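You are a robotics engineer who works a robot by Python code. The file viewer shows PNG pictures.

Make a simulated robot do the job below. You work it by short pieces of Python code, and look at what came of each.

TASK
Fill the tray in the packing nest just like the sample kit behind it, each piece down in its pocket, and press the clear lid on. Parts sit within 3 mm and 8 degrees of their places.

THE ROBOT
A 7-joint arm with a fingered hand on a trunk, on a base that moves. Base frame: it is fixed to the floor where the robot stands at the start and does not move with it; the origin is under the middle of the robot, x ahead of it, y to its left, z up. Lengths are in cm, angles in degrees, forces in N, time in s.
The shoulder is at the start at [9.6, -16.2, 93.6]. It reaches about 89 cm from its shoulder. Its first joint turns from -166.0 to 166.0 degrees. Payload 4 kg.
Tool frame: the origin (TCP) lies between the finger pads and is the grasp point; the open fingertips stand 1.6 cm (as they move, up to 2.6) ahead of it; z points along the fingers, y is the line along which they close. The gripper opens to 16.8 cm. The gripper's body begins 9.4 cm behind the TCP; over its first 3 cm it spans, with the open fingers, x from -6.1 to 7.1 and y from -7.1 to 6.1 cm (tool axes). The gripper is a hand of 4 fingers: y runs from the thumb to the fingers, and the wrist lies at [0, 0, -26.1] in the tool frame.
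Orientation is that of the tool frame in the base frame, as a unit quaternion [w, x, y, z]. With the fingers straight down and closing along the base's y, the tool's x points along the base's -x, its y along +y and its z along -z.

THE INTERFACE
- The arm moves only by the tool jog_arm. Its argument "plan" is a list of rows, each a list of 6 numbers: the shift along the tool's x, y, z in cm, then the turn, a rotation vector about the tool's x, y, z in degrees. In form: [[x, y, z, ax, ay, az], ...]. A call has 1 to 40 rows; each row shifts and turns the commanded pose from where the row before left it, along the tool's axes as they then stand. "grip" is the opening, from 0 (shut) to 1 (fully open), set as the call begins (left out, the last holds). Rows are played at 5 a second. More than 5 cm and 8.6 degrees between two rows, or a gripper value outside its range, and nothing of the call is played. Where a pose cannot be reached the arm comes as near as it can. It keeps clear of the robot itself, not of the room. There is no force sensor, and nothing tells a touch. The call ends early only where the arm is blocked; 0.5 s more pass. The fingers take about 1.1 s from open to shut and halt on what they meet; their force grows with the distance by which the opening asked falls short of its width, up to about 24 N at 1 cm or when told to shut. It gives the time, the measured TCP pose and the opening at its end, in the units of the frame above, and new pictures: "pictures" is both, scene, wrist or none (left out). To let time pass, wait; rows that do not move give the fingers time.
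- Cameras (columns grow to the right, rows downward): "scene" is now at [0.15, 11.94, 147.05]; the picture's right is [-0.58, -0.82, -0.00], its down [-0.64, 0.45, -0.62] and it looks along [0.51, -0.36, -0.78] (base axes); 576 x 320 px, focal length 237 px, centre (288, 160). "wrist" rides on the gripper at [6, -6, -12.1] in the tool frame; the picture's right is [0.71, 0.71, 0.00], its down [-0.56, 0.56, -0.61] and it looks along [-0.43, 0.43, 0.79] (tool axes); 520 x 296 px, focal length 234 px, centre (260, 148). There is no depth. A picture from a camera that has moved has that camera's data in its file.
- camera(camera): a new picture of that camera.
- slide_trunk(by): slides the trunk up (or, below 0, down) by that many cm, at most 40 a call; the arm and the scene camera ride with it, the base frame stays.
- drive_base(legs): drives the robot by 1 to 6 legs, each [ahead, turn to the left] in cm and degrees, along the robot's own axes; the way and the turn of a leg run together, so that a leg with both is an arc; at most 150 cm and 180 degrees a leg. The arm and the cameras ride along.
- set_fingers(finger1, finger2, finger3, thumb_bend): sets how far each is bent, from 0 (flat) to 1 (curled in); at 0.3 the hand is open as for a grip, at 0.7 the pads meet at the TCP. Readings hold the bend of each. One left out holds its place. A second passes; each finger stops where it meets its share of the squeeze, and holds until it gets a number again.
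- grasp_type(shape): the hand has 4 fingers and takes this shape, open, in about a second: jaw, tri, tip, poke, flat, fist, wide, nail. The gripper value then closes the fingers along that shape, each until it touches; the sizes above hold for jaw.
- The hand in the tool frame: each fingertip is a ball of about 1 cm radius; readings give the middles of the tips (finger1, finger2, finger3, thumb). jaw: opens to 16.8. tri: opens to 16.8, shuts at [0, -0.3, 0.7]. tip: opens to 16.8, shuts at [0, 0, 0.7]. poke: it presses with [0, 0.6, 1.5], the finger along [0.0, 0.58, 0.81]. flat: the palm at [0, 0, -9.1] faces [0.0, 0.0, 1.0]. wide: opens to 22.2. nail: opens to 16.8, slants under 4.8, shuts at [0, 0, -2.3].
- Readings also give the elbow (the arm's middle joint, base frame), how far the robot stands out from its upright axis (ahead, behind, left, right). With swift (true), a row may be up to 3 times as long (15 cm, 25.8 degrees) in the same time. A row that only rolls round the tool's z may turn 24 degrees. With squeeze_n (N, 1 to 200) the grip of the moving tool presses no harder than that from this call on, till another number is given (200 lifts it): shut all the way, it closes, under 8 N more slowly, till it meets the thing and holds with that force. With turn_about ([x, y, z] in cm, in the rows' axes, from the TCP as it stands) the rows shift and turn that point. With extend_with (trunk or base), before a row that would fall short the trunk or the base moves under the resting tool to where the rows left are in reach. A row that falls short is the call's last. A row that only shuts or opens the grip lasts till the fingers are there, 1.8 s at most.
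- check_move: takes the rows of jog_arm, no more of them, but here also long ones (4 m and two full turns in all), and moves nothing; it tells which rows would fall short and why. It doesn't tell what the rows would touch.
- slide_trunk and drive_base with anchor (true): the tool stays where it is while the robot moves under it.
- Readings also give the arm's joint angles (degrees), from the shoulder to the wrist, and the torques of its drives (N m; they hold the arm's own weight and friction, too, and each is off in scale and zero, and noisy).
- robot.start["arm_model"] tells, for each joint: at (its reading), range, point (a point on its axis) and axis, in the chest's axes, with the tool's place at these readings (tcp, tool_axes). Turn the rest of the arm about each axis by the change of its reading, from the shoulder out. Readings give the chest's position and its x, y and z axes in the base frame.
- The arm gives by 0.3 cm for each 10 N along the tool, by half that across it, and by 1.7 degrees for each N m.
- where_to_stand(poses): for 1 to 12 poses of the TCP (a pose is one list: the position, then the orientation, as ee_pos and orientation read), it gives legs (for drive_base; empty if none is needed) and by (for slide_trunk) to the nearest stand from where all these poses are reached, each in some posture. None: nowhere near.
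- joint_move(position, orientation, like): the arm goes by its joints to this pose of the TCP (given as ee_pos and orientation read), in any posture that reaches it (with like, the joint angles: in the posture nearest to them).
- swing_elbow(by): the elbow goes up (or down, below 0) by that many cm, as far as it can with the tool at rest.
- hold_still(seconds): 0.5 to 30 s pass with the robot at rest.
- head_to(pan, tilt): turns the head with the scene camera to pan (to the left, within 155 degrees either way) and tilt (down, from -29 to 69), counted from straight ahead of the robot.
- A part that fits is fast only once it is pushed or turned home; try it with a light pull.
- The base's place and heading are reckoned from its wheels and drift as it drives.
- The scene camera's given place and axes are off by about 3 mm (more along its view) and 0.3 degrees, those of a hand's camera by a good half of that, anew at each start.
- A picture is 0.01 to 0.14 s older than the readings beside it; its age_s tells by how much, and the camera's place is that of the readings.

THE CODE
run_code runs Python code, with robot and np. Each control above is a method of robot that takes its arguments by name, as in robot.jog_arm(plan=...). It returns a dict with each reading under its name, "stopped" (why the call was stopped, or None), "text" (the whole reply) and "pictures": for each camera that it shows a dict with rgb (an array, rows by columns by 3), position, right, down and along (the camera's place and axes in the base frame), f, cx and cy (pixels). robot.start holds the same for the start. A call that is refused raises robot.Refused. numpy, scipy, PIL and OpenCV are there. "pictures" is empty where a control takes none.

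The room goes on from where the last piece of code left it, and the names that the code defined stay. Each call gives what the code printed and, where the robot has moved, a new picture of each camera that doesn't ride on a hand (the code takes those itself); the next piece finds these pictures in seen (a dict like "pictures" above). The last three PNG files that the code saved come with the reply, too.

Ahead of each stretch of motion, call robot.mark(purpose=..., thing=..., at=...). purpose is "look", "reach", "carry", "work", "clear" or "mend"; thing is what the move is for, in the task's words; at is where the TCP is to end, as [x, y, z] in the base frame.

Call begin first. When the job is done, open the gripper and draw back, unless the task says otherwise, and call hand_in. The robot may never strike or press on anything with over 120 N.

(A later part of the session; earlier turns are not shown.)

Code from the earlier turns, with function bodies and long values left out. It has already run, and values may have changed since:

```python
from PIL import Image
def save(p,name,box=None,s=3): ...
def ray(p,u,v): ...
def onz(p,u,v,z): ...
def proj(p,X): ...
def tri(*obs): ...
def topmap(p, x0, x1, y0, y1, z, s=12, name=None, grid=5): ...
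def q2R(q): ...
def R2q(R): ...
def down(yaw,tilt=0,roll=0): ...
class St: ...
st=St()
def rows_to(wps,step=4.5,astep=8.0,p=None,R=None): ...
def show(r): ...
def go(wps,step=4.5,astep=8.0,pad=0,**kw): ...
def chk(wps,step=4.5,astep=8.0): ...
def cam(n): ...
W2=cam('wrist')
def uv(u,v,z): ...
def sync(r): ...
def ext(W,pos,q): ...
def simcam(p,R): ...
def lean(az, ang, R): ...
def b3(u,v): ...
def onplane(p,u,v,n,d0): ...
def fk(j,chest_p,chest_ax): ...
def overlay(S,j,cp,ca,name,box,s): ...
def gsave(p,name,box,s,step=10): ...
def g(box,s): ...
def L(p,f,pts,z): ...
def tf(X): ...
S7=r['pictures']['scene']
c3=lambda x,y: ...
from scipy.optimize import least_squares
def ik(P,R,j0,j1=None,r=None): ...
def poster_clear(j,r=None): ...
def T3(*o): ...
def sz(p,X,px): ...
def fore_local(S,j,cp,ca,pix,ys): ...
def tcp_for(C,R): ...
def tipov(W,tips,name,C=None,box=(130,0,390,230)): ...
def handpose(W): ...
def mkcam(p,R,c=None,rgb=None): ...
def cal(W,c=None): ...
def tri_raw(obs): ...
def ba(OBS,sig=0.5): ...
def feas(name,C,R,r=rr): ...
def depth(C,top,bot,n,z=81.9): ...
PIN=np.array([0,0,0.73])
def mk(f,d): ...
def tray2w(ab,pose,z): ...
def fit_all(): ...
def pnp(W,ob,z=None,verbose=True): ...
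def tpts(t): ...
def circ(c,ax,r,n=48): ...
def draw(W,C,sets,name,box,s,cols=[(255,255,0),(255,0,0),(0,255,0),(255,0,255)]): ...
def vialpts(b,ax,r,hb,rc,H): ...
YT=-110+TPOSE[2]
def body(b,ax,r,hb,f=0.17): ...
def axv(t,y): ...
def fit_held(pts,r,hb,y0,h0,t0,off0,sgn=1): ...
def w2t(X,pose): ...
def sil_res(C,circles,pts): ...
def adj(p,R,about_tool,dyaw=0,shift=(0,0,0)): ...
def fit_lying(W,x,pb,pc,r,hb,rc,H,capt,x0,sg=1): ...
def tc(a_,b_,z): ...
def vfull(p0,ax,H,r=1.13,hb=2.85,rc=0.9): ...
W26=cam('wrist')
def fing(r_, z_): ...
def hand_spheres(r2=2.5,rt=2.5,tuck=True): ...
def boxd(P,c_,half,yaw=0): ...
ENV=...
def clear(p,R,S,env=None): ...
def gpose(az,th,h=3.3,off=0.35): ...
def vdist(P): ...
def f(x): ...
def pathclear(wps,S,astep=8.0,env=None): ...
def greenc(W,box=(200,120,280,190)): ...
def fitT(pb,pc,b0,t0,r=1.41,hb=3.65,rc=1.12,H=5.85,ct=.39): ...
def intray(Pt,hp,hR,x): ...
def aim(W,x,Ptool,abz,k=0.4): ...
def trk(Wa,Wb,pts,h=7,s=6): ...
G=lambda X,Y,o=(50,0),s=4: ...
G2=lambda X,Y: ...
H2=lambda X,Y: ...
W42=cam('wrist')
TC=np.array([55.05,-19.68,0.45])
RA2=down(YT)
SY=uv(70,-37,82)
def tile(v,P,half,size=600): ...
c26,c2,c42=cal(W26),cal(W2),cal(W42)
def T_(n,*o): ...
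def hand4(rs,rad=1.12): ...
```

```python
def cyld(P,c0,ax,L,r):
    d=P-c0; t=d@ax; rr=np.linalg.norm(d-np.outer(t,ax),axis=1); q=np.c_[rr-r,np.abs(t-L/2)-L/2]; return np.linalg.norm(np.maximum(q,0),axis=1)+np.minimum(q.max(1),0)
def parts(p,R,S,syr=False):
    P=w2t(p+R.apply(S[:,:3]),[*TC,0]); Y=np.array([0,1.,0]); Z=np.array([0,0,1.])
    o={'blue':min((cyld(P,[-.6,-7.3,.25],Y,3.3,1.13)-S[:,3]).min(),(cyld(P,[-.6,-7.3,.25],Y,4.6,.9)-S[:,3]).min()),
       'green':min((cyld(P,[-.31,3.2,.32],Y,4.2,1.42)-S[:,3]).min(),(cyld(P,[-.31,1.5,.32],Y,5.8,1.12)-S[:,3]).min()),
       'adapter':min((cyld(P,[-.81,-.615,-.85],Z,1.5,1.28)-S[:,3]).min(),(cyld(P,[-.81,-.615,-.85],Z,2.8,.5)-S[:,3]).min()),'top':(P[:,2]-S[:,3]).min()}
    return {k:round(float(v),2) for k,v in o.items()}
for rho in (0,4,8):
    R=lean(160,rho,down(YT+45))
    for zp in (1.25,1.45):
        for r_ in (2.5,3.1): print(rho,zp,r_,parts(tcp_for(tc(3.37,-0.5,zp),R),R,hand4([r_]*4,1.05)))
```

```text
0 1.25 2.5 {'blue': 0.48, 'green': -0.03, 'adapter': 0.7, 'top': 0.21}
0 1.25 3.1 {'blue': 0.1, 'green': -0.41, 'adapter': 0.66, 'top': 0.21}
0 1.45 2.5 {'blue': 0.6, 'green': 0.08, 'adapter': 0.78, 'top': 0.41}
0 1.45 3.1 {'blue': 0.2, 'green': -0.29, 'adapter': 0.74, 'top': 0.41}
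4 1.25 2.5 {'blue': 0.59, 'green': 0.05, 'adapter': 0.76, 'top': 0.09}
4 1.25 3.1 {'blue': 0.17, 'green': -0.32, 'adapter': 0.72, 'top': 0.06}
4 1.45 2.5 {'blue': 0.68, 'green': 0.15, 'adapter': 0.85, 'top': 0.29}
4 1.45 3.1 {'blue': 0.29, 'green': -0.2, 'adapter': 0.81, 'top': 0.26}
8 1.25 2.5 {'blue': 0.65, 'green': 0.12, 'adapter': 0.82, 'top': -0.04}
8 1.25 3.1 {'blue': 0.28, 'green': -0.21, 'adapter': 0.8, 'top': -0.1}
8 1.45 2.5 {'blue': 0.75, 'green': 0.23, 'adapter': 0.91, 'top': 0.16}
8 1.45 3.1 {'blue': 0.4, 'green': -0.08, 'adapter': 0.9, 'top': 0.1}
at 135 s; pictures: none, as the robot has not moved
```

```python
def HS2(r_): 
    S=hand_spheres(r_,r_); S[S[:,3]==1.17,3]=1.07; return S
for rho in (0,6,10):
    R=lean(160,rho,down(YT))
    for bp in (0.0,0.4,0.8):
      for zp in (1.25,1.45):
        print(rho,bp,zp,[parts(tcp_for(tc(3.37,bp,zp),R),R,HS2(r_)) for r_ in (1.7,2.2)])
    for v in (-36.6,-36.2,-35.8):
        o=clear(tcp_for(uv(70,v,82.3),R),R,hand_spheres(2.4,2.4)); print('  pick',v,{k:o[k] for k in('table','carton','lid')})
```

```text
0 0.0 1.25 [{'blue': 2.0, 'green': 0.72, 'adapter': 0.11, 'top': 0.19}, {'blue': 1.86, 'green': 0.56, 'adapter': -0.26, 'top': 0.19}]
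0 0.0 1.45 [{'blue': 2.07, 'green': 0.81, 'adapter': 0.19, 'top': 0.39}, {'blue': 1.9, 'green': 0.61, 'adapter': -0.13, 'top': 0.39}]
0 0.4 1.25 [{'blue': 2.36, 'green': 0.4, 'adapter': 0.27, 'top': 0.19}, {'blue': 2.23, 'green': 0.2, 'adapter': -0.04, 'top': 0.19}]
0 0.4 1.45 [{'blue': 2.42, 'green': 0.5, 'adapter': 0.36, 'top': 0.39}, {'blue': 2.27, 'green': 0.26, 'adapter': 0.06, 'top': 0.39}]
0 0.8 1.25 [{'blue': 2.72, 'green': 0.13, 'adapter': 0.49, 'top': 0.19}, {'blue': 2.61, 'green': -0.13, 'adapter': 0.23, 'top': 0.19}]
0 0.8 1.45 [{'blue': 2.78, 'green': 0.26, 'adapter': 0.59, 'top': 0.39}, {'blue': 2.64, 'green': -0.05, 'adapter': 0.32, 'top': 0.39}]
  pick -36.6 {'table': 0.9, 'carton': 0.0, 'lid': 2.2}
  pick -36.2 {'table': 0.9, 'carton': 0.1, 'lid': 2.3}
  pick -35.8 {'table': 0.9, 'carton': 0.2, 'lid': 2.4}
6 0.0 1.25 [{'blue': 2.1, 'green': 0.83, 'adapter': 0.33, 'top': 0.01}, {'blue': 1.91, 'green': 0.62, 'adapter': 0.04, 'top': -0.04}]
6 0.0 1.45 [{'blue': 2.16, 'green': 0.89, 'adapter': 0.44, 'top': 0.21}, {'blue': 1.97, 'green': 0.68, 'adapter': 0.17, 'top': 0.16}]
6 0.4 1.25 [{'blue': 2.45, 'green': 0.53, 'adapter': 0.49, 'top': 0.01}, {'blue': 2.28, 'green': 0.28, 'adapter': 0.2, 'top': -0.04}]
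6 0.4 1.45 [{'blue': 2.5, 'green': 0.61, 'adapter': 0.59, 'top': 0.21}, {'blue': 2.33, 'green': 0.35, 'adapter': 0.34, 'top': 0.16}]
6 0.8 1.25 [{'blue': 2.81, 'green': 0.29, 'adapter': 0.7, 'top': 0.01}, {'blue': 2.65, 'green': -0.03, 'adapter': 0.36, 'top': -0.04}]
6 0.8 1.45 [{'blue': 2.85, 'green': 0.38, 'adapter': 0.8, 'top': 0.21}, {'blue': 2.7, 'green': 0.07, 'adapter': 0.49, 'top': 0.16}]
  pick -36.6 {'table': 0.7, 'carton': 0.5, 'lid': 1.6}
  pick -36.2 {'table': 0.7, 'carton': 0.6, 'lid': 1.7}
  pick -35.8 {'table': 0.7, 'carton': 0.7, 'lid': 1.8}
10 0.0 1.25 [{'blue': 2.15, 'green': 0.88, 'adapter': 0.52, 'top': -0.11}, {'blue': 1.96, 'green': 0.68, 'adapter': 0.22, 'top': -0.19}]
10 0.0 1.45 [{'blue': 2.2, 'green': 0.95, 'adapter': 0.63, 'top': 0.09}, {'blue': 2.02, 'green': 0.75, 'adapter': 0.29, 'top': 0.01}]
10 0.4 1.25 [{'blue': 2.49, 'green': 0.59, 'adapter': 0.62, 'top': -0.11}, {'blue': 2.32, 'green': 0.35, 'adapter': 0.32, 'top': -0.19}]
10 0.4 1.45 [{'blue': 2.54, 'green': 0.67, 'adapter': 0.74, 'top': 0.09}, {'blue': 2.38, 'green': 0.44, 'adapter': 0.45, 'top': 0.01}]
10 0.8 1.25 [{'blue': 2.84, 'green': 0.36, 'adapter': 0.77, 'top': -0.11}, {'blue': 2.69, 'green': 0.06, 'adapter': 0.48, 'top': -0.19}]
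10 0.8 1.45 [{'blue': 2.89, 'green': 0.45, 'adapter': 0.88, 'top': 0.09}, {'blue': 2.74, 'green': 0.18, 'adapter': 0.61, 'top': 0.01}]
  pick -36.6 {'table': 0.5, 'carton': 0.9, 'lid': 1.1}
  pick -36.2 {'table': 0.5, 'carton': 1.0, 'lid': 1.2}
  pick -35.8 {'table': 0.5, 'carton': 1.1, 'lid': 1.3}
at 135 s; pictures: none, as the robot has not moved
```

```python
RS=lean(160,6,down(YT-1.5))
Cn=st.p+st.R.apply(PIN)
wps=[(st.p+[0,0,3.0],RA2,1.5),(tcp_for(uv(59,-25,89.5),RS),RS,4),(tcp_for(uv(66.5,-32.5,90.0),RS),RS,4),(tcp_for(uv(70.1,-36.2,88.5),RS),RS,4),(tcp_for(uv(70.1,-36.3,86.0),RS),RS,2.5)]
pc_=pathclear(wps,hand_spheres(2.9,2.9)); print({k:min(v) for k,v in pc_.items()}, pc_['carton'])
c=chk(wps)
if 'every row' in c['text'] and min(pc_['carton'])>1:
    robot.mark(purpose='reach',thing='syringe',at=[float(x_) for x_ in tcp_for(uv(70.1,-36.3,82.3),RS)])
    r=go(wps,pad=1); W47=cam('wrist')
    Image.fromarray(W47['rgb']).resize((1040,592),Image.BICUBIC).save('w.png')
    gsave(W47,'g.png',(170,20,350,190),6)
```

```text
{'table': 3.2, 'nest': 1.8, 'tray': 1.6, 'carton': 2.0, 'wall': 6.8, 'lid': 3.9, 'ov1': 7.3, 'ov2': 8.9} [6.4, 6.9, 5.7, 5.9, 5.2, 3.5, 2.2, 2.6, 3.4, 2.7, 2.0]
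11 every row is in reach
fingertips at the last pose, as now bent (base frame): [[54.6, -56.3, 89.4], [56.0, -59.1, 85.7], [53.1, -60.2, 89.4], [50.8, -57.1, 86.4]]
t 138.0 pos [53.58, -58.18, 86.83] dpos [ 0.05 -0.07  0.1 ] drot [-0.3 -0.1 -0. ] gap 3.35 stopped None
  joints [73.4, -48.1, 56.6, 58.9, 4.8, 69.9, -17.4] tq [-0.43, -0.13, -22.72, -5.92, -0.01, 0.11, 0.03] tips [[2.12, -0.01, -2.66], [0.0, 2.86, 0.69], [-2.11, -0.05, -2.63], [-0.01, -2.88, 0.78]] bend [0.73, 0.61, 0.73, 0.61]
at 138 s; pictures: scene, w.png, g.png
```

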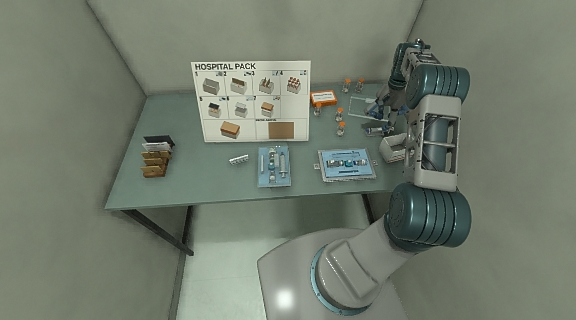

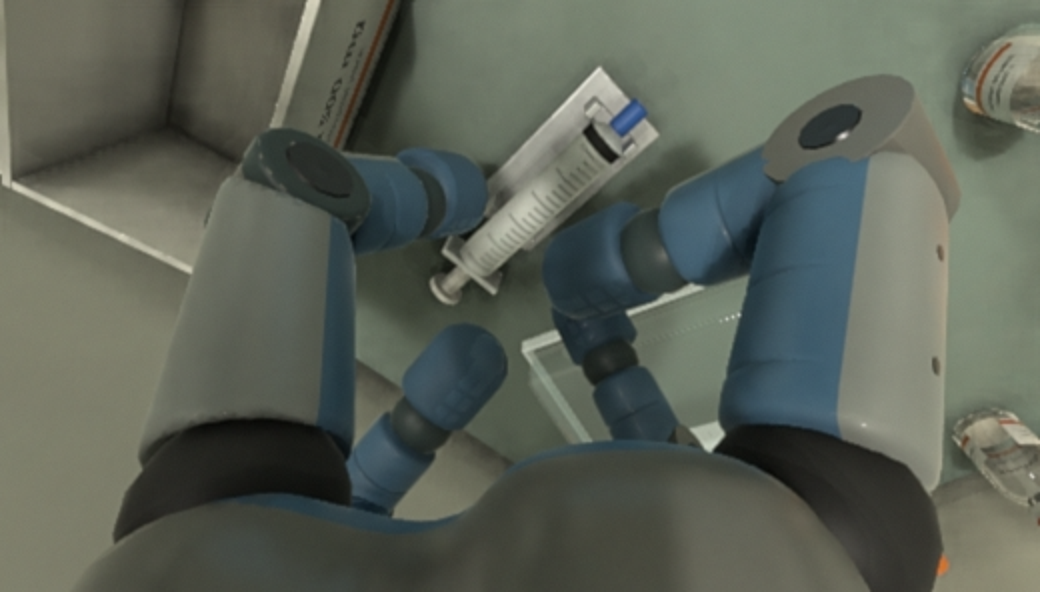

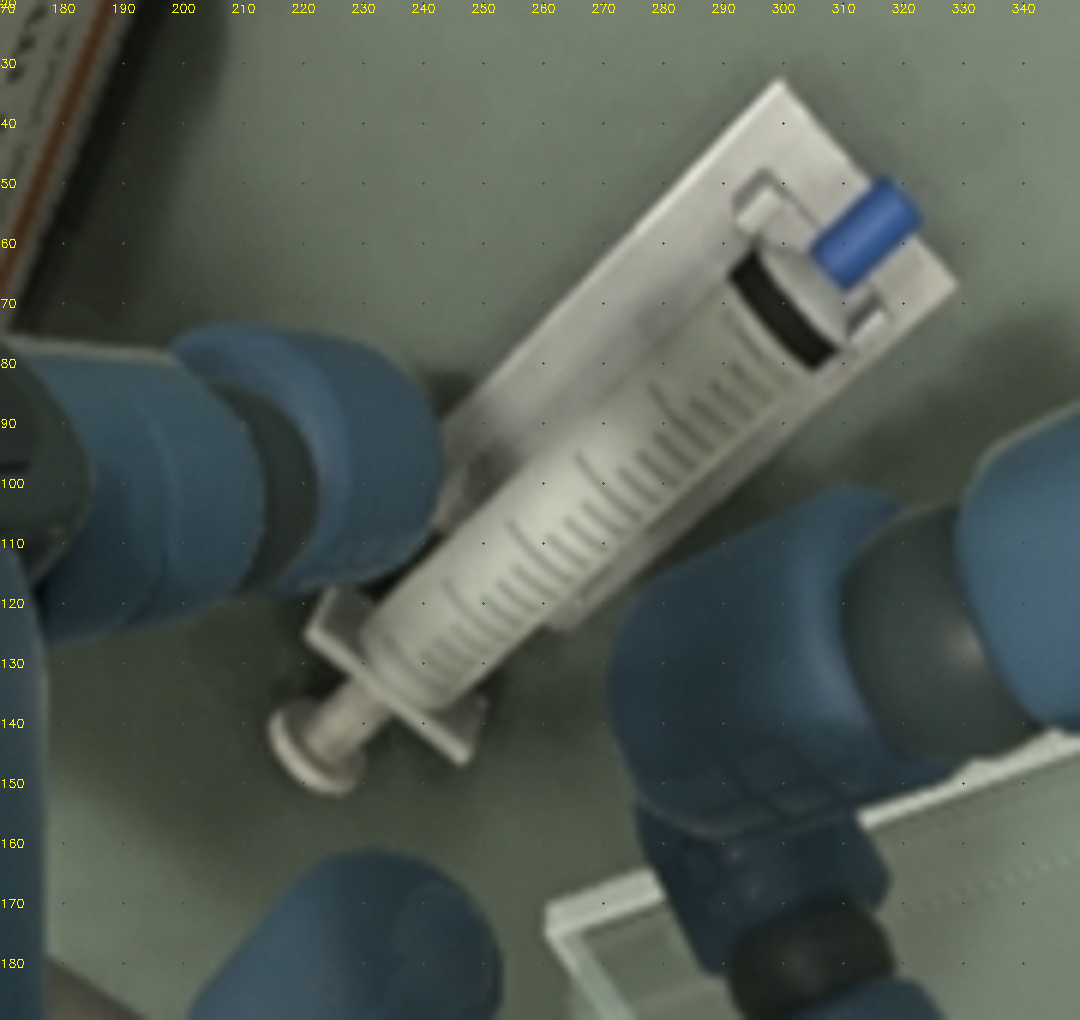

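```python
c47=cal(W47)
for zp in (80.3,80.5):
    print('plate',[tf(onz(c47,*q,zp)) for q in ((299.3,32.3),(329,66.7),(263.5,124.7))])
fn=T_('fl near top',(c47,221.3,124.6),(c42,30.7,238.7))
ff=T_('fl far top',(c47,246.7,146.0),(c42,59,253.5))
fb=T_('fl near bot',(c47,225,117),(c42,43,224.3))
T_('thumb',(c47,221.5,144.5),(c42,33.5,245.5))
for z in (81.5,81.8,82.1):
    print(z,'tip end',tf(onz(c47,320,52.7,z)),'tip base',tf(onz(c47,307.7,64,z)),'thumb',tf(onz(c47,221.5,144.5,z)),'fl',tf(onz(c47,221.3,124.6,z+.8)),tf(onz(c47,246.7,146,z+.8)),'posts',tf(onz(c47,296,54.5,z)),tf(onz(c47,314,73.5,z)))
print('carton rim',[tf(onz(c47,*q,87.8)) for q in (H2(318,0),H2(276,128),H2(8,183),H2(190,270))],'foot',[tf(onz(c47,*q,80.17)) for q in (H2(400,0),H2(345,150))])
gsave(W47,'g.png',(205,95,285,160),13,5)
gsave(W47,'g2.png',(275,25,340,95),13,5)
```

```text
plate [array([ 68.46, -31.02,  80.3 ]), array([ 71.98, -30.98,  80.3 ]), array([ 72.07, -38.39,  80.3 ])]
plate [array([ 68.43, -31.01,  80.5 ]), array([ 71.91, -30.97,  80.5 ]), array([ 72.  , -38.31,  80.5 ])]
fl near top [ 68.89 -40.09  82.38] [[-0.4, -0.1], [0.4, 0.1]]
fl far top [ 71.86 -40.09  82.37] [[0.1, 0.1], [-0.1, -0.1]]
fl near bot [ 68.93 -40.17  80.78] [[-0.4, -0.1], [0.4, 0.1]]
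thumb [ 70.23 -41.93  81.99] [[-0.8, -0.3], [0.9, 0.3]]
81.5 tip end [ 70.34 -30.79  81.5 ] tip base [ 70.34 -31.9   81.5 ] thumb [ 70.44 -42.23  81.5 ] fl [ 68.93 -40.12  82.3 ] [ 71.87 -40.14  82.3 ] posts [ 69.23 -32.08  81.5 ] [ 71.21 -32.01  81.5 ]
81.8 tip end [ 70.26 -30.78  81.8 ] tip base [ 70.26 -31.88  81.8 ] thumb [ 70.35 -42.03  81.8 ] fl [ 68.87 -39.95  82.6 ] [ 71.76 -39.97  82.6 ] posts [ 69.17 -32.04  81.8 ] [ 71.11 -31.98  81.8 ]
82.1 tip end [ 70.18 -30.76  82.1 ] tip base [ 70.18 -31.85  82.1 ] thumb [ 70.27 -41.82  82.1 ] fl [ 68.81 -39.78  82.9 ] [ 71.65 -39.79  82.9 ] posts [ 69.11 -32.01  82.1 ] [ 71.02 -31.95  82.1 ]
carton rim [array([ 62.05, -34.12,  87.8 ]), array([ 62.68, -37.32,  87.8 ]), array([ 57.83, -44.4 ,  87.8 ]), array([ 62.79, -43.3 ,  87.8 ])] foot [array([ 61.88, -34.61,  80.17]), array([ 63.37, -40.68,  80.17])]
at 138 s; pictures: g.png, g2.png
```

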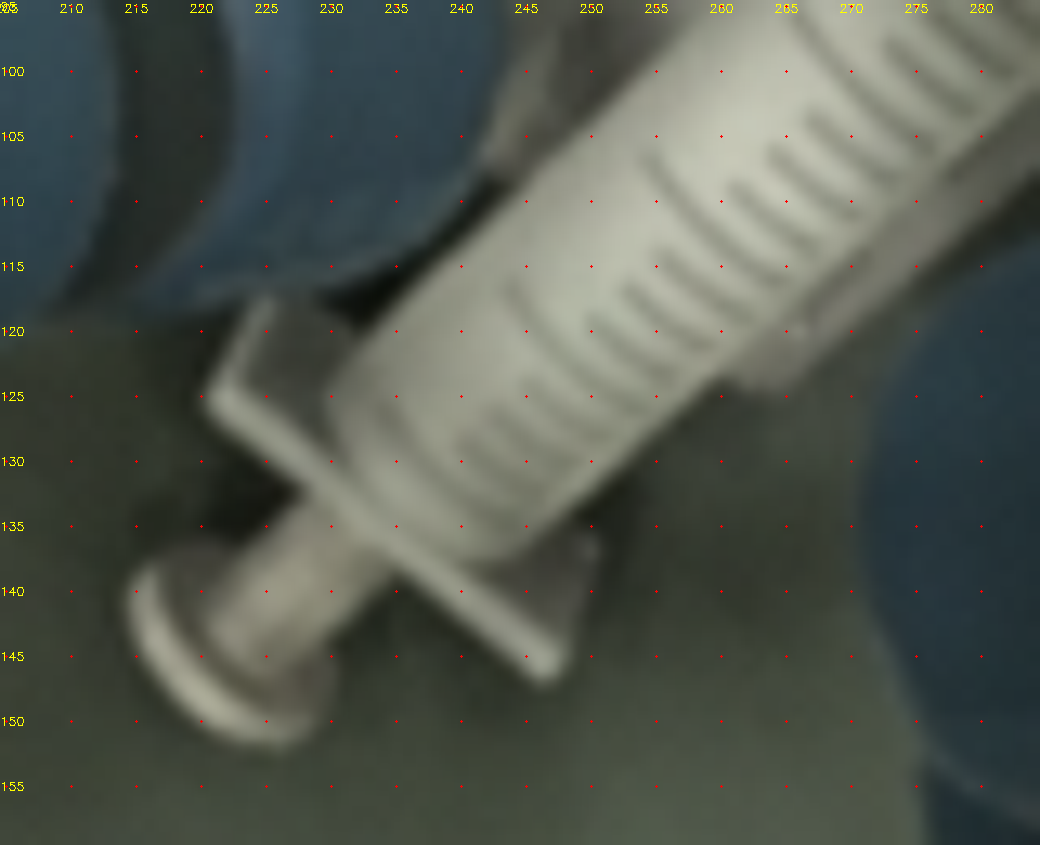

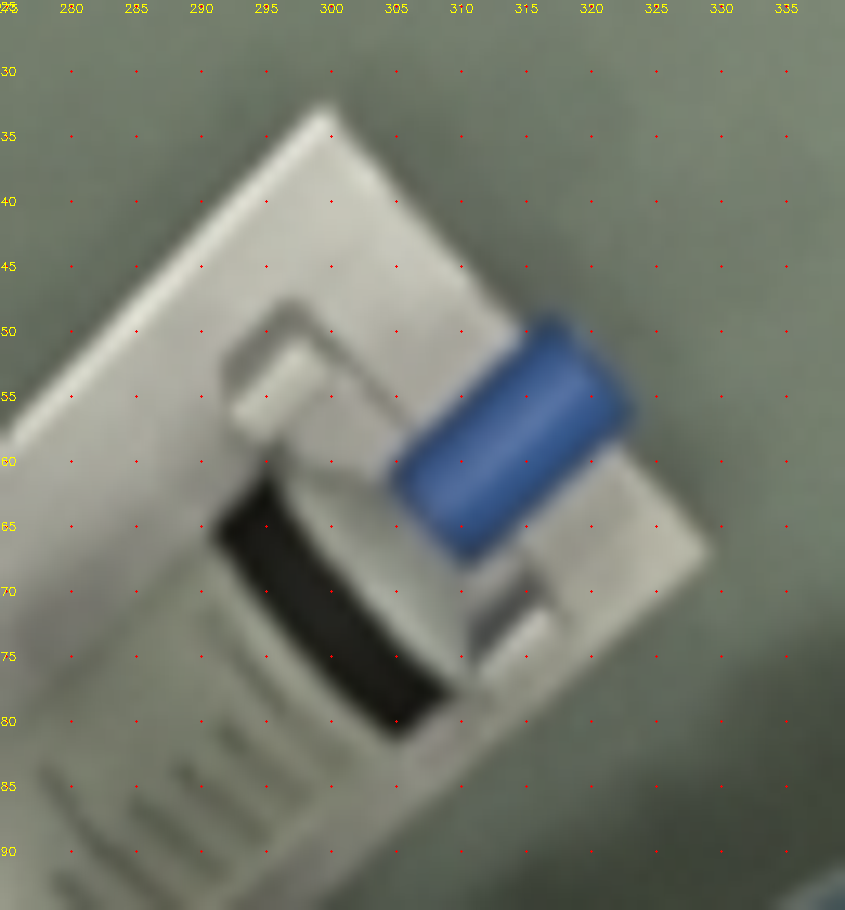

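```python
hp,hR=handpose(W47); print(tf(hp+hR.apply(PIN)),tf(hp-st.p))
RS=lean(160,6,down(YT))
pS=tcp_for(uv(70.32,-36.05,82.15),RS)+0.4*(st.p-hp)
r=go([(pS+[0,0,1.0],RS,3),(pS,RS,1)],pad=1); W48=cam('wrist'); c48=cal(W48)
hp,hR=handpose(W48); print(tf(hp+hR.apply(PIN)),tf(hp-st.p))
gsave(W48,'g.png',(170,40,370,220),5)
```

```text
[ 70.27 -36.28  86.13] [0.16 0.02 0.13]
t 138.8 pos [53.73, -58.25, 82.82] dpos [-0.03 -0.31 -0.  ] drot [-0.   0.  -0.1] gap 3.35 stopped None
  joints [72.6, -47.0, 60.9, 59.2, 3.7, 65.7, -18.0] tq [0.24, -0.47, -23.29, -5.65, 0.08, 0.09, 0.05] tips [[2.12, -0.01, -2.66], [0.0, 2.86, 0.69], [-2.11, -0.05, -2.63], [-0.01, -2.88, 0.78]] bend [0.73, 0.61, 0.73, 0.61]
[ 70.29 -36.3   82.23] [ 0.03 -0.24  0.13]
at 139 s; pictures: scene, g.png
```

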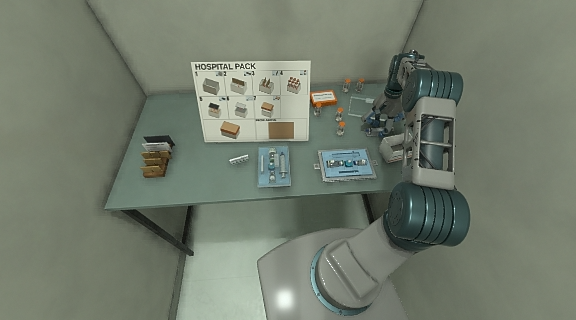

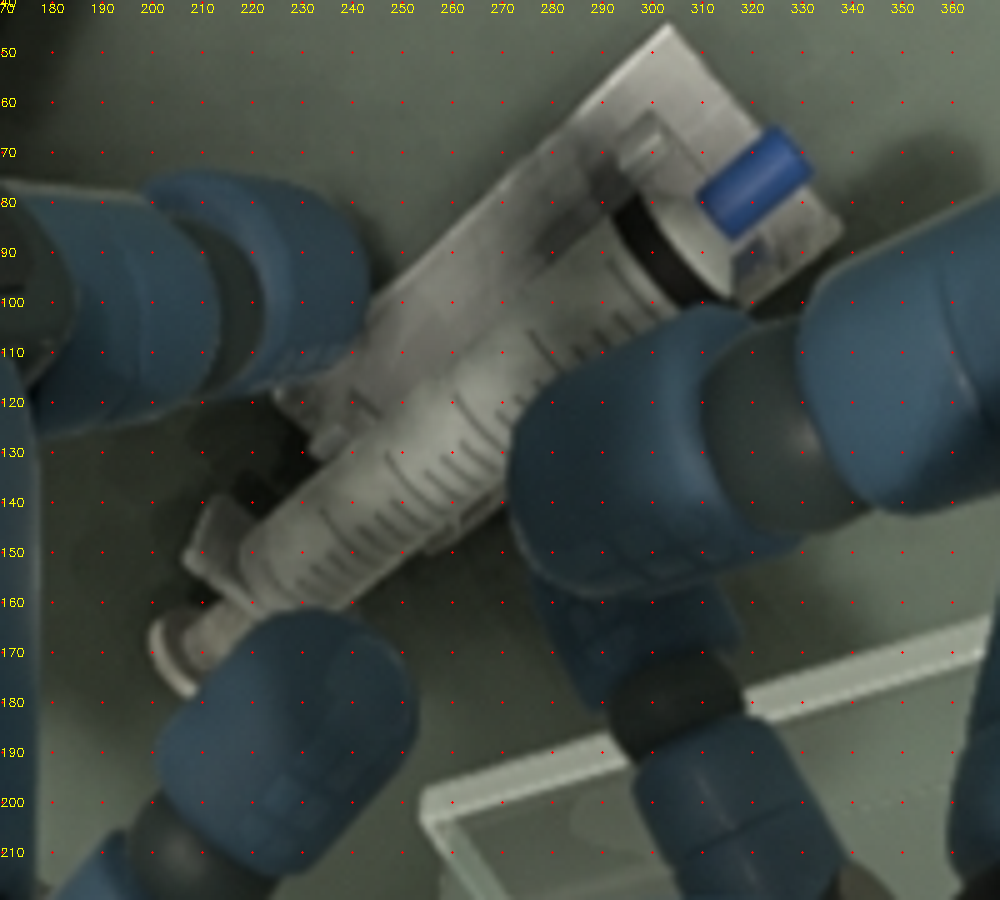

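```python
pl48=[(303.2,44.2),(338.3,85.2),(255.3,151),(223.8,119.3)]; pl47=[(299.5,32.5),(329.3,66.9),(263.8,125.3)]
print([tf(onz(c48,*q,80.4)) for q in pl48]); print([tf(onz(c47,*q,80.4)) for q in pl47])
ft47={'tipE':(320.2,52.3),'tipB':(307.5,64.5),'fnt':(221.0,124.8),'fnb':(225.2,117.2),'post':(295.8,54)}
ft48={'tipE':(328.7,69.0),'tipB':(312.3,83.3),'fnt':(206.7,151.3),'fnb':(213.5,138.5),'post':(297.5,69.8)}
def shifted(c,d):
    c2=dict(c); c2['position']=np.array(c['position'])+d; return c2
s=least_squares(lambda d:np.r_[np.ravel([proj(shifted(c48,d),onz(c47,*a,80.4))-b for a,b in zip(pl47,pl48)]),d*2],[0,0,0]); print(tf(s.x),s.fun.round(1))
c48s=shifted(c48,s.x)
for k in ft47: T_(k,(c47,*ft47[k]),(c48s,*ft48[k]))
print('pinch',tf(hp+s.x+hR.apply(PIN)))
for z in (81.5,81.8): print(z,[tf(onz(c48s,*ft48[k],z+dz)) for k,dz in (('tipE',0),('tipB',0),('fnt',.8),('fnb',-.8))],tf(onz(c48s,235.5,128,z)))
```

```text
[array([ 68.43, -31.14,  80.4 ]), array([ 71.92, -31.06,  80.4 ]), array([ 71.99, -38.79,  80.4 ]), array([ 68.45, -38.53,  80.4 ])]
[array([ 68.47, -31.01,  80.4 ]), array([ 71.97, -30.96,  80.4 ]), array([ 72.1 , -38.37,  80.4 ])]
[ 0.18  0.12 -0.38] [-0.9 -0.8 -0.3  0.8  1.5  0.1  0.4  0.1 -0.8]
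tipE [ 70.29 -30.74  81.63] [[0.2, -0.2], [-0.2, 0.2]]
tipB [ 70.36 -31.92  81.49] [[0.3, -0.1], [-0.3, 0.1]]
fnt [ 69.19 -40.72  81.28] [[0.7, 0.3], [-0.9, -0.4]]
fnb [ 69.54 -41.53  78.16] [[0.6, 0.3], [-0.7, -0.3]]
post [ 69.32 -32.12  80.9 ] [[0.1, -0.0], [-0.2, 0.0]]
pinch [ 70.47 -36.18  81.85]
81.5 [array([ 70.34, -30.73,  81.5 ]), array([ 70.37, -31.9 ,  81.5 ]), array([ 69.  , -39.94,  82.3 ]), array([ 69.02, -39.83,  80.7 ])] [ 69.32 -37.52  81.5 ]
81.8 [array([ 70.24, -30.72,  81.8 ]), array([ 70.27, -31.86,  81.8 ]), array([ 68.92, -39.71,  82.6 ]), array([ 68.95, -39.63,  81.  ])] [ 69.24 -37.36  81.8 ]
at 139 s; pictures: none, as the robot has not moved
```

```python
P47=[onz(c47,*a,80.4) for a in pl47]; P47=[P47[0],P47[1],P47[0]+P47[2]-P47[1]]; q48=[pl48[0],pl48[1],pl48[3]]
s=least_squares(lambda d:np.r_[np.ravel([proj(shifted(c48,d),a)-b for a,b in zip(P47,q48)]),d*3],[0,0,0]); print(tf(s.x),s.fun.round(1))
c48s=shifted(c48,s.x)
for k in ft47: T_(k,(c47,*ft47[k]),(c48s,*ft48[k]))
print('pinch',tf(hp+s.x+hR.apply(PIN)))
for z in (81.5,81.8): print(z,[tf(onz(c48s,*ft48[k],z+dz)) for k,dz in (('tipE',0),('tipB',0),('fnt',.8),('fnb',-.8))],tf(onz(c48s,235.5,128,z)))
gsave(W48,'g.png',(190,110,280,190),11,5)
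gsave(W48,'g2.png',(275,35,345,110),12,5)
```

```text
[ 0.08  0.11 -0.02] [-0.1 -0.6 -0.4 -0.   0.6  0.7  0.3  0.2 -0.1]
tipE [ 70.23 -30.74  81.86] [[0.1, -0.1], [-0.1, 0.1]]
tipB [ 70.25 -31.9   81.9 ] [[-0.0, 0.0], [0.0, -0.0]]
fnt [ 68.86 -39.9   82.73] [[0.2, 0.1], [-0.2, -0.1]]
fnb [ 69.18 -40.66  79.83] [[0.1, 0.1], [-0.2, -0.1]]
post [ 69.27 -32.13  81.09] [[-0.2, 0.1], [0.3, -0.1]]
pinch [ 70.36 -36.19  82.21]
81.5 [array([ 70.35, -30.75,  81.5 ]), array([ 70.38, -31.95,  81.5 ]), array([ 68.98, -40.22,  82.3 ]), array([ 69.  , -40.08,  80.7 ])] [ 69.31 -37.72  81.5 ]
81.8 [array([ 70.25, -30.74,  81.8 ]), array([ 70.28, -31.91,  81.8 ]), array([ 68.91, -39.99,  82.6 ]), array([ 68.93, -39.88,  81.  ])] [ 69.23 -37.56  81.8 ]
at 139 s; pictures: g.png, g2.png
```

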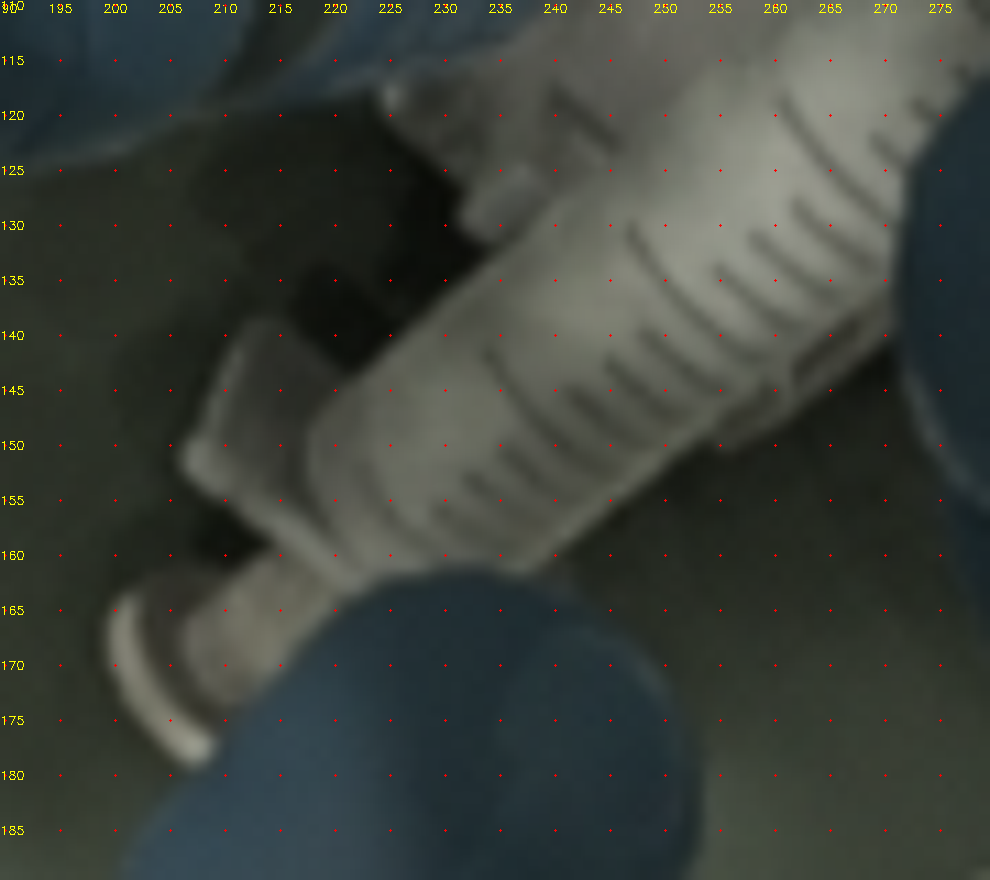

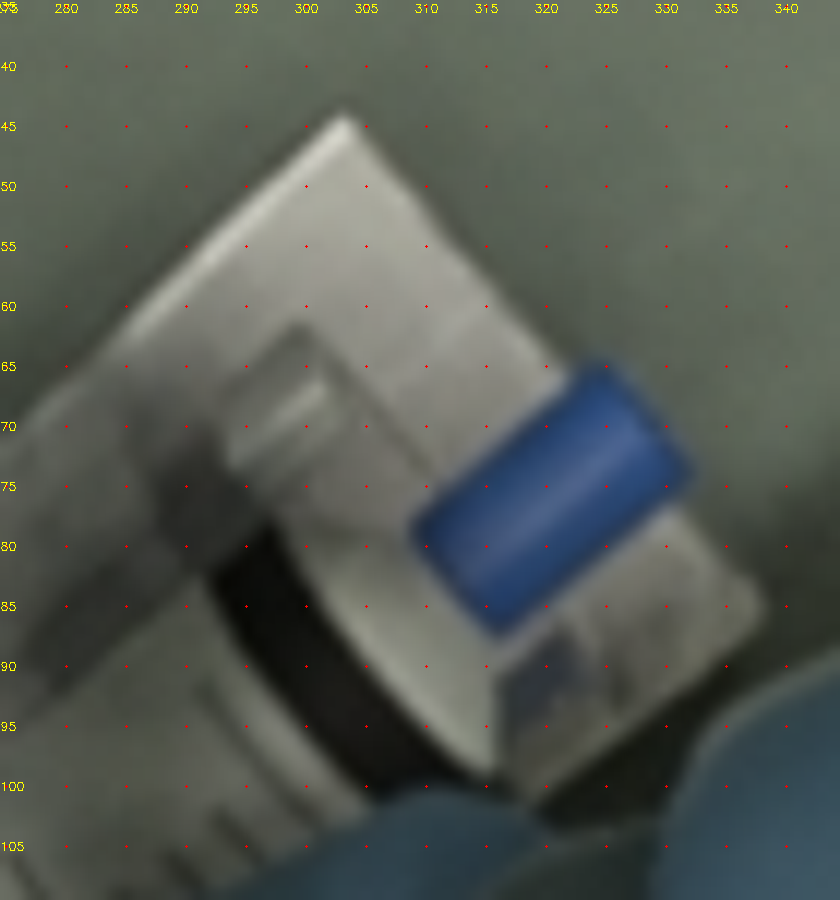

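```python
r=robot.set_fingers(finger2=0.678,thumb_bend=0.667); show(r)
r=robot.jog_arm(plan=[[0]*6]*3); show(r)
W49=cam('wrist'); gsave(W49,'g.png',(170,40,370,220),5)
```

```text
t 140.1 pos [53.74, -58.22, 83.05] dpos [-0.02 -0.28  0.23] drot [-0.   0.  -0.2] gap 2.84 stopped None
  joints [72.7, -47.1, 60.8, 59.3, 3.7, 65.6, -17.9] tq [-0.18, 0.15, -22.7, -5.89, 0.01, 0.14, -0.01] tips [[2.12, -0.01, -2.66], [-0.04, 2.34, 0.6], [-2.11, -0.05, -2.63], [0.05, -1.74, 0.71]] bend [0.73, 0.64, 0.73, 0.66]
t 141.2 pos [53.74, -58.22, 83.05] dpos [-0.02 -0.28  0.23] drot [-0.   0.  -0.2] gap 2.83 stopped None
  joints [72.7, -47.1, 60.8, 59.3, 3.7, 65.6, -17.9] tq [-0.14, 0.24, -22.62, -5.87, 0.02, 0.15, 0.0] tips [[2.12, -0.01, -2.66], [0.05, 1.76, 0.59], [-2.11, -0.05, -2.63], [0.05, -1.74, 0.71]] bend [0.73, 0.66, 0.73, 0.66]
at 141 s; pictures: scene, g.png
```

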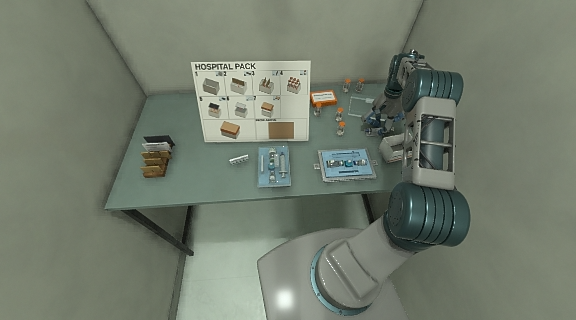

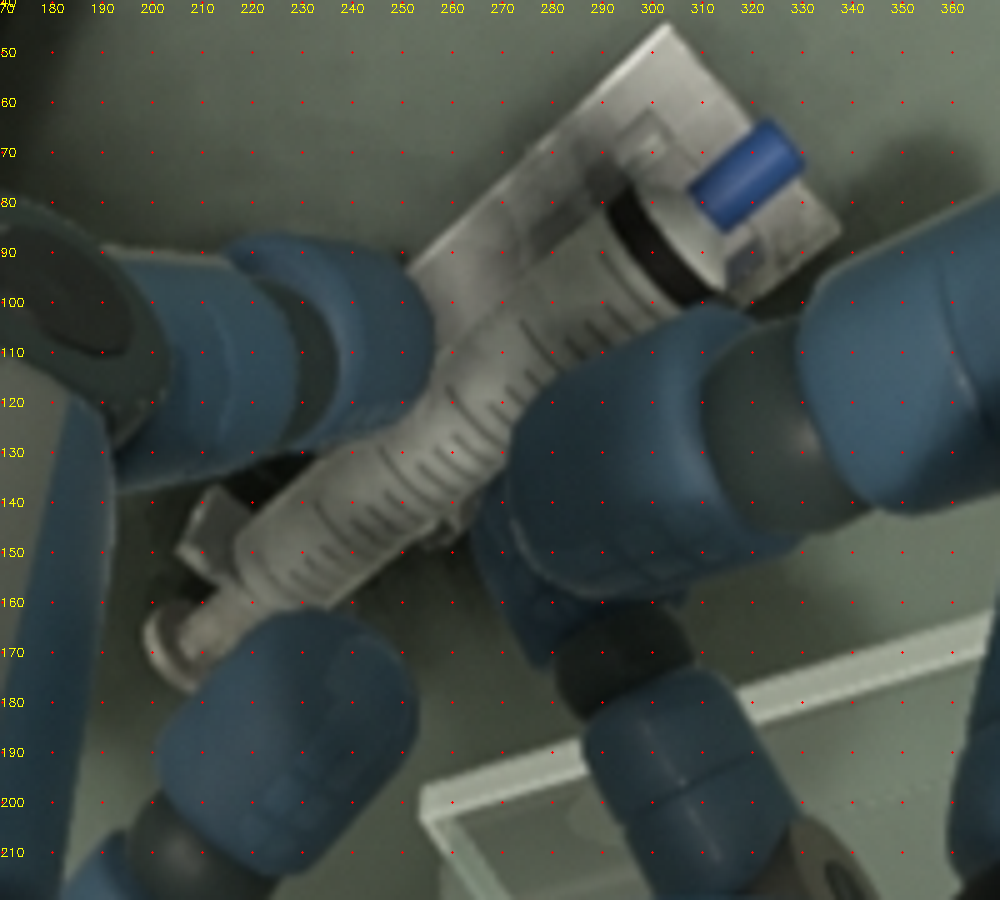

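```python
r=robot.set_fingers(finger2=0.678,thumb_bend=0.674); show(r)
W50=cam('wrist'); gsave(W50,'g.png',(170,40,370,220),5)
```

```text
t 142.5 pos [53.77, -58.23, 83.06] dpos [ 0.01 -0.29  0.24] drot [-0.   0.  -0.2] gap 2.75 stopped None
  joints [72.7, -47.1, 60.8, 59.2, 3.7, 65.6, -17.9] tq [-0.01, 0.39, -21.78, -5.49, 0.05, 0.34, 0.0] tips [[2.12, -0.01, -2.66], [0.0, 1.55, 0.71], [-2.11, -0.05, -2.63], [0.01, -1.68, 0.76]] bend [0.73, 0.67, 0.73, 0.67]
at 142 s; pictures: scene, g.png
```

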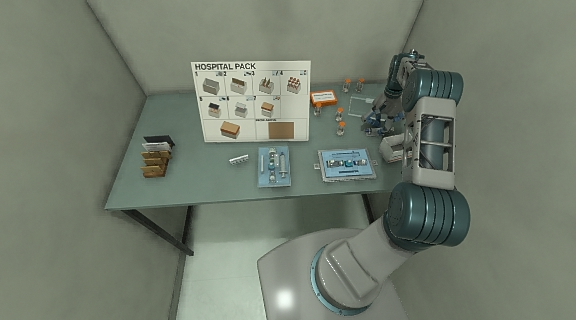

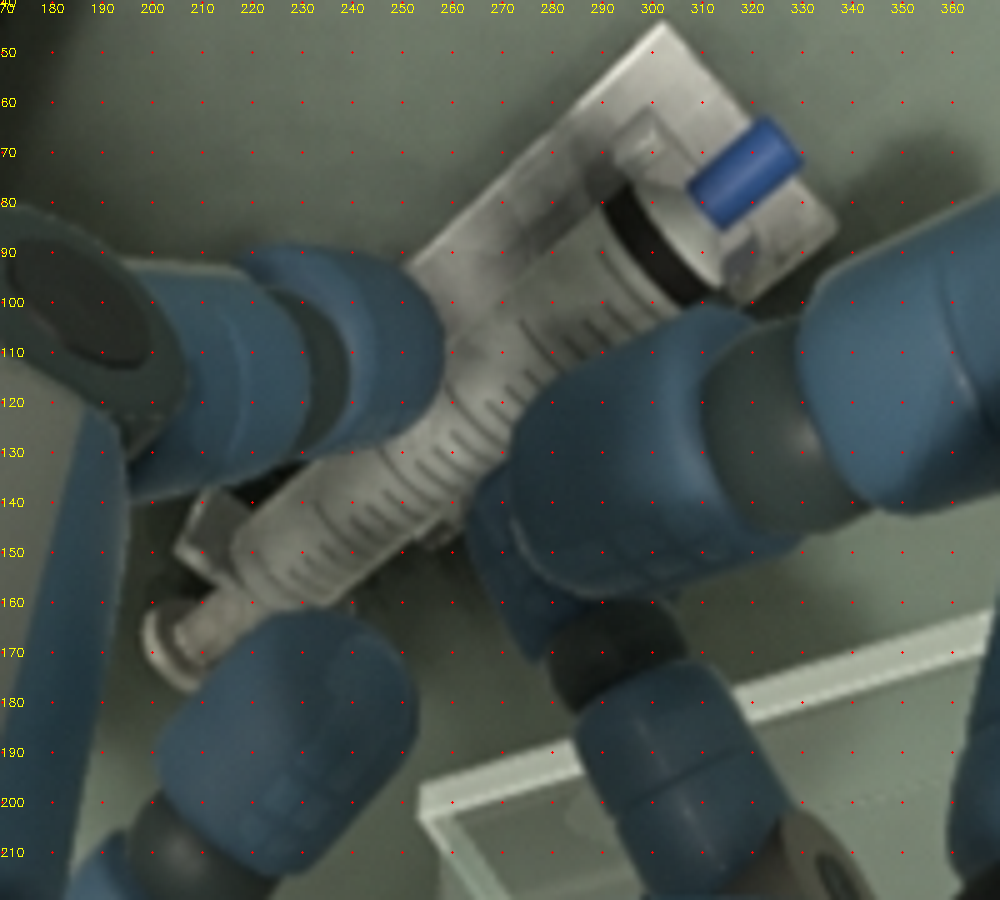

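```python
hp48=hp+s.x; hR48=hR
SYT={k:hR48.inv().apply(uv(*v)-hp48) for k,v in {'tip':(70.15,-30.74,81.85),'fl':(70.22,-39.92,81.85),'end':(70.23,-42.05,81.85),'fnt':(68.77,-39.92,82.66)}.items()}; print(SYT)
RSP=lean(70,6,RS)
def place_for(Ptool,P,R): return P-R.apply(Ptool)
pF=place_for(SYT['fl'],tc(3.37,-3.57,0.55),RSP); print('final pinch',w2t(pF+RSP.apply(PIN),[*TC,0]),parts(pF,RSP,HS2(1.6)),parts(pF,RSP,HS2(2.1)))
robot.mark(purpose='carry',thing='syringe',at=[float(x_) for x_ in pF])
def bluec(W,box=(285,40,360,120)):
    im=W['rgb'][box[1]:box[3],box[0]:box[2]].astype(float); m=(im[...,2]>1.45*im[...,1])&(im[...,2]>1.9*im[...,0]); yy,xx=np.nonzero(m); return np.array([xx.mean()+box[0],yy.mean()+box[1]]),m.sum()
r=go([(st.p+[0,0,2.0],RS,1.0)],pictures='wrist'); W51=r['pictures']['wrist']; a_,b_=bluec(W50),bluec(W51); print(a_,b_)
wps=[(tcp_for(uv(70,-35,87.8),RS),RS,2.5),(tcp_for(uv(67,-27.5,88.4),RS),RS,3),(pF+[0,0,3.6],RSP,3),(pF+[0,0,1.5],RSP,1.2)]
SS=np.array([[*(SYT['end']+t*(SYT['tip']-SYT['end'])),0.9] for t in np.linspace(0,1,12)]+[[*(SYT['fl']+[0,y_,0]),0.9] for y_ in(-1,1)])
pc_=pathclear(wps,np.vstack([hand_spheres(1.6,1.6),SS])); print({k:min(v) for k,v in pc_.items()})
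if np.linalg.norm(a_[0]-b_[0])<5 and min(pc_['carton'])>0.8 and min(pc_['ov1'])>0.8:
    r=go(wps,pad=1); W52=cam('wrist'); print(bluec(W52))
    Image.fromarray(W52['rgb']).resize((1040,592),Image.BICUBIC).save('w.png')
    gsave(W52,'g.png',(170,30,370,210),5)
else: gsave(W51,'g.png',(170,30,370,210),5)
```

```text
{'tip': array([ 5.44740833, -0.14059854,  1.10285198]), 'fl': array([-3.73284825, -0.12778752,  1.1078568 ]), 'end': array([-5.86286849, -0.13102236,  1.10967224]), 'fnt': array([-3.72427898, -1.65467227,  0.45429001])}
final pinch [[3.53 0.1  1.3 ]] {'blue': 2.24, 'green': 0.93, 'adapter': 0.55, 'top': 0.08} {'blue': 2.07, 'green': 0.68, 'adapter': 0.21, 'top': 0.03}
t 143.5 pos [53.76, -58.05, 84.78] dpos [ 0.   -0.11 -0.04] drot [-0.1 -0.  -0.2] gap 2.73 stopped None
  joints [73.8, -48.6, 59.1, 58.5, 4.1, 68.1, -17.9] tq [-0.3, 0.66, -23.92, -6.1, 0.1, 0.15, 0.01] tips [[2.12, -0.01, -2.66], [0.0, 1.55, 0.71], [-2.11, -0.05, -2.63], [0.01, -1.68, 0.76]] bend [0.73, 0.67, 0.73, 0.67]
(array([318.41954023,  74.17816092]), np.int64(174)) (array([315.25      ,  68.85714286]), np.int64(140))
{'table': 2.6, 'nest': 1.2, 'tray': 0.9, 'carton': 2.8, 'wall': 7.6, 'lid': 4.8, 'ov1': 3.5, 'ov2': 7.6}
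at 143 s; pictures: scene, g.png
```

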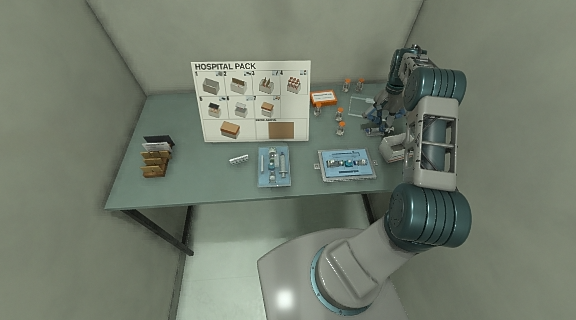

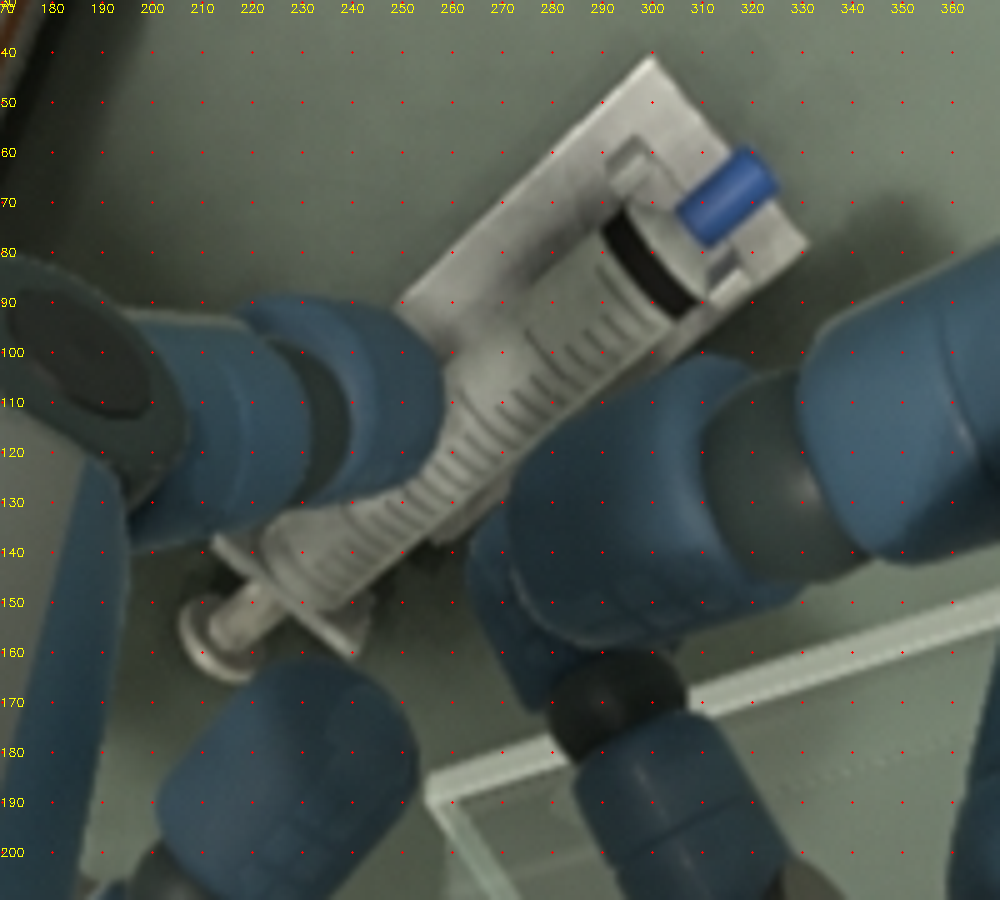

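```python
W52=cam('wrist'); c52=cal(W52)
gsave(W52,'g.png',(195,105,275,175),13,5)
gsave(W52,'g2.png',(275,30,345,105),12,5)
gsave(W50,'g3.png',(195,85,305,185),10,5)
print(robot.start['text'][:1500] if False else st.last['text'])
```

```text
clock: 143.5
ee_pos: [53.76, -58.05, 84.78]
orientation: [-0.042, 0.817, 0.575, -0.03]
finger_gap: 2.73
shape: fingers
bend: [0.73, 0.67, 0.73, 0.67]
fingertips: [[2.12, -0.01, -2.66], [0.0, 1.55, 0.71], [-2.11, -0.05, -2.63], [0.01, -1.68, 0.76]]
joint angles: [73.8, -48.6, 59.1, 58.5, 4.1, 68.1, -17.9]
joint torques: [-0.3, 0.66, -23.92, -6.1, 0.1, 0.15, 0.01]
elbow: [34.11, -43.41, 120.67]
joints allow a turn about the tool's z of: [190.0, -150.0]
trunk travel left (down, up): [-58.7, 0.3]
robot x, y, heading: [5.67, -12.38, -8.3]
stands out: [62.2, 25.5, 26.7, 47.1]
chest position: [5.78, -12.53, 110.46]
chest axes: [[0.9888, -0.1495, 0.0], [0.1495, 0.9888, 0.0], [0.0, 0.0, 1.0]]
head pan, tilt: [-15.0, 55.9]
at 143 s; pictures: g.png, g2.png, g3.png
```

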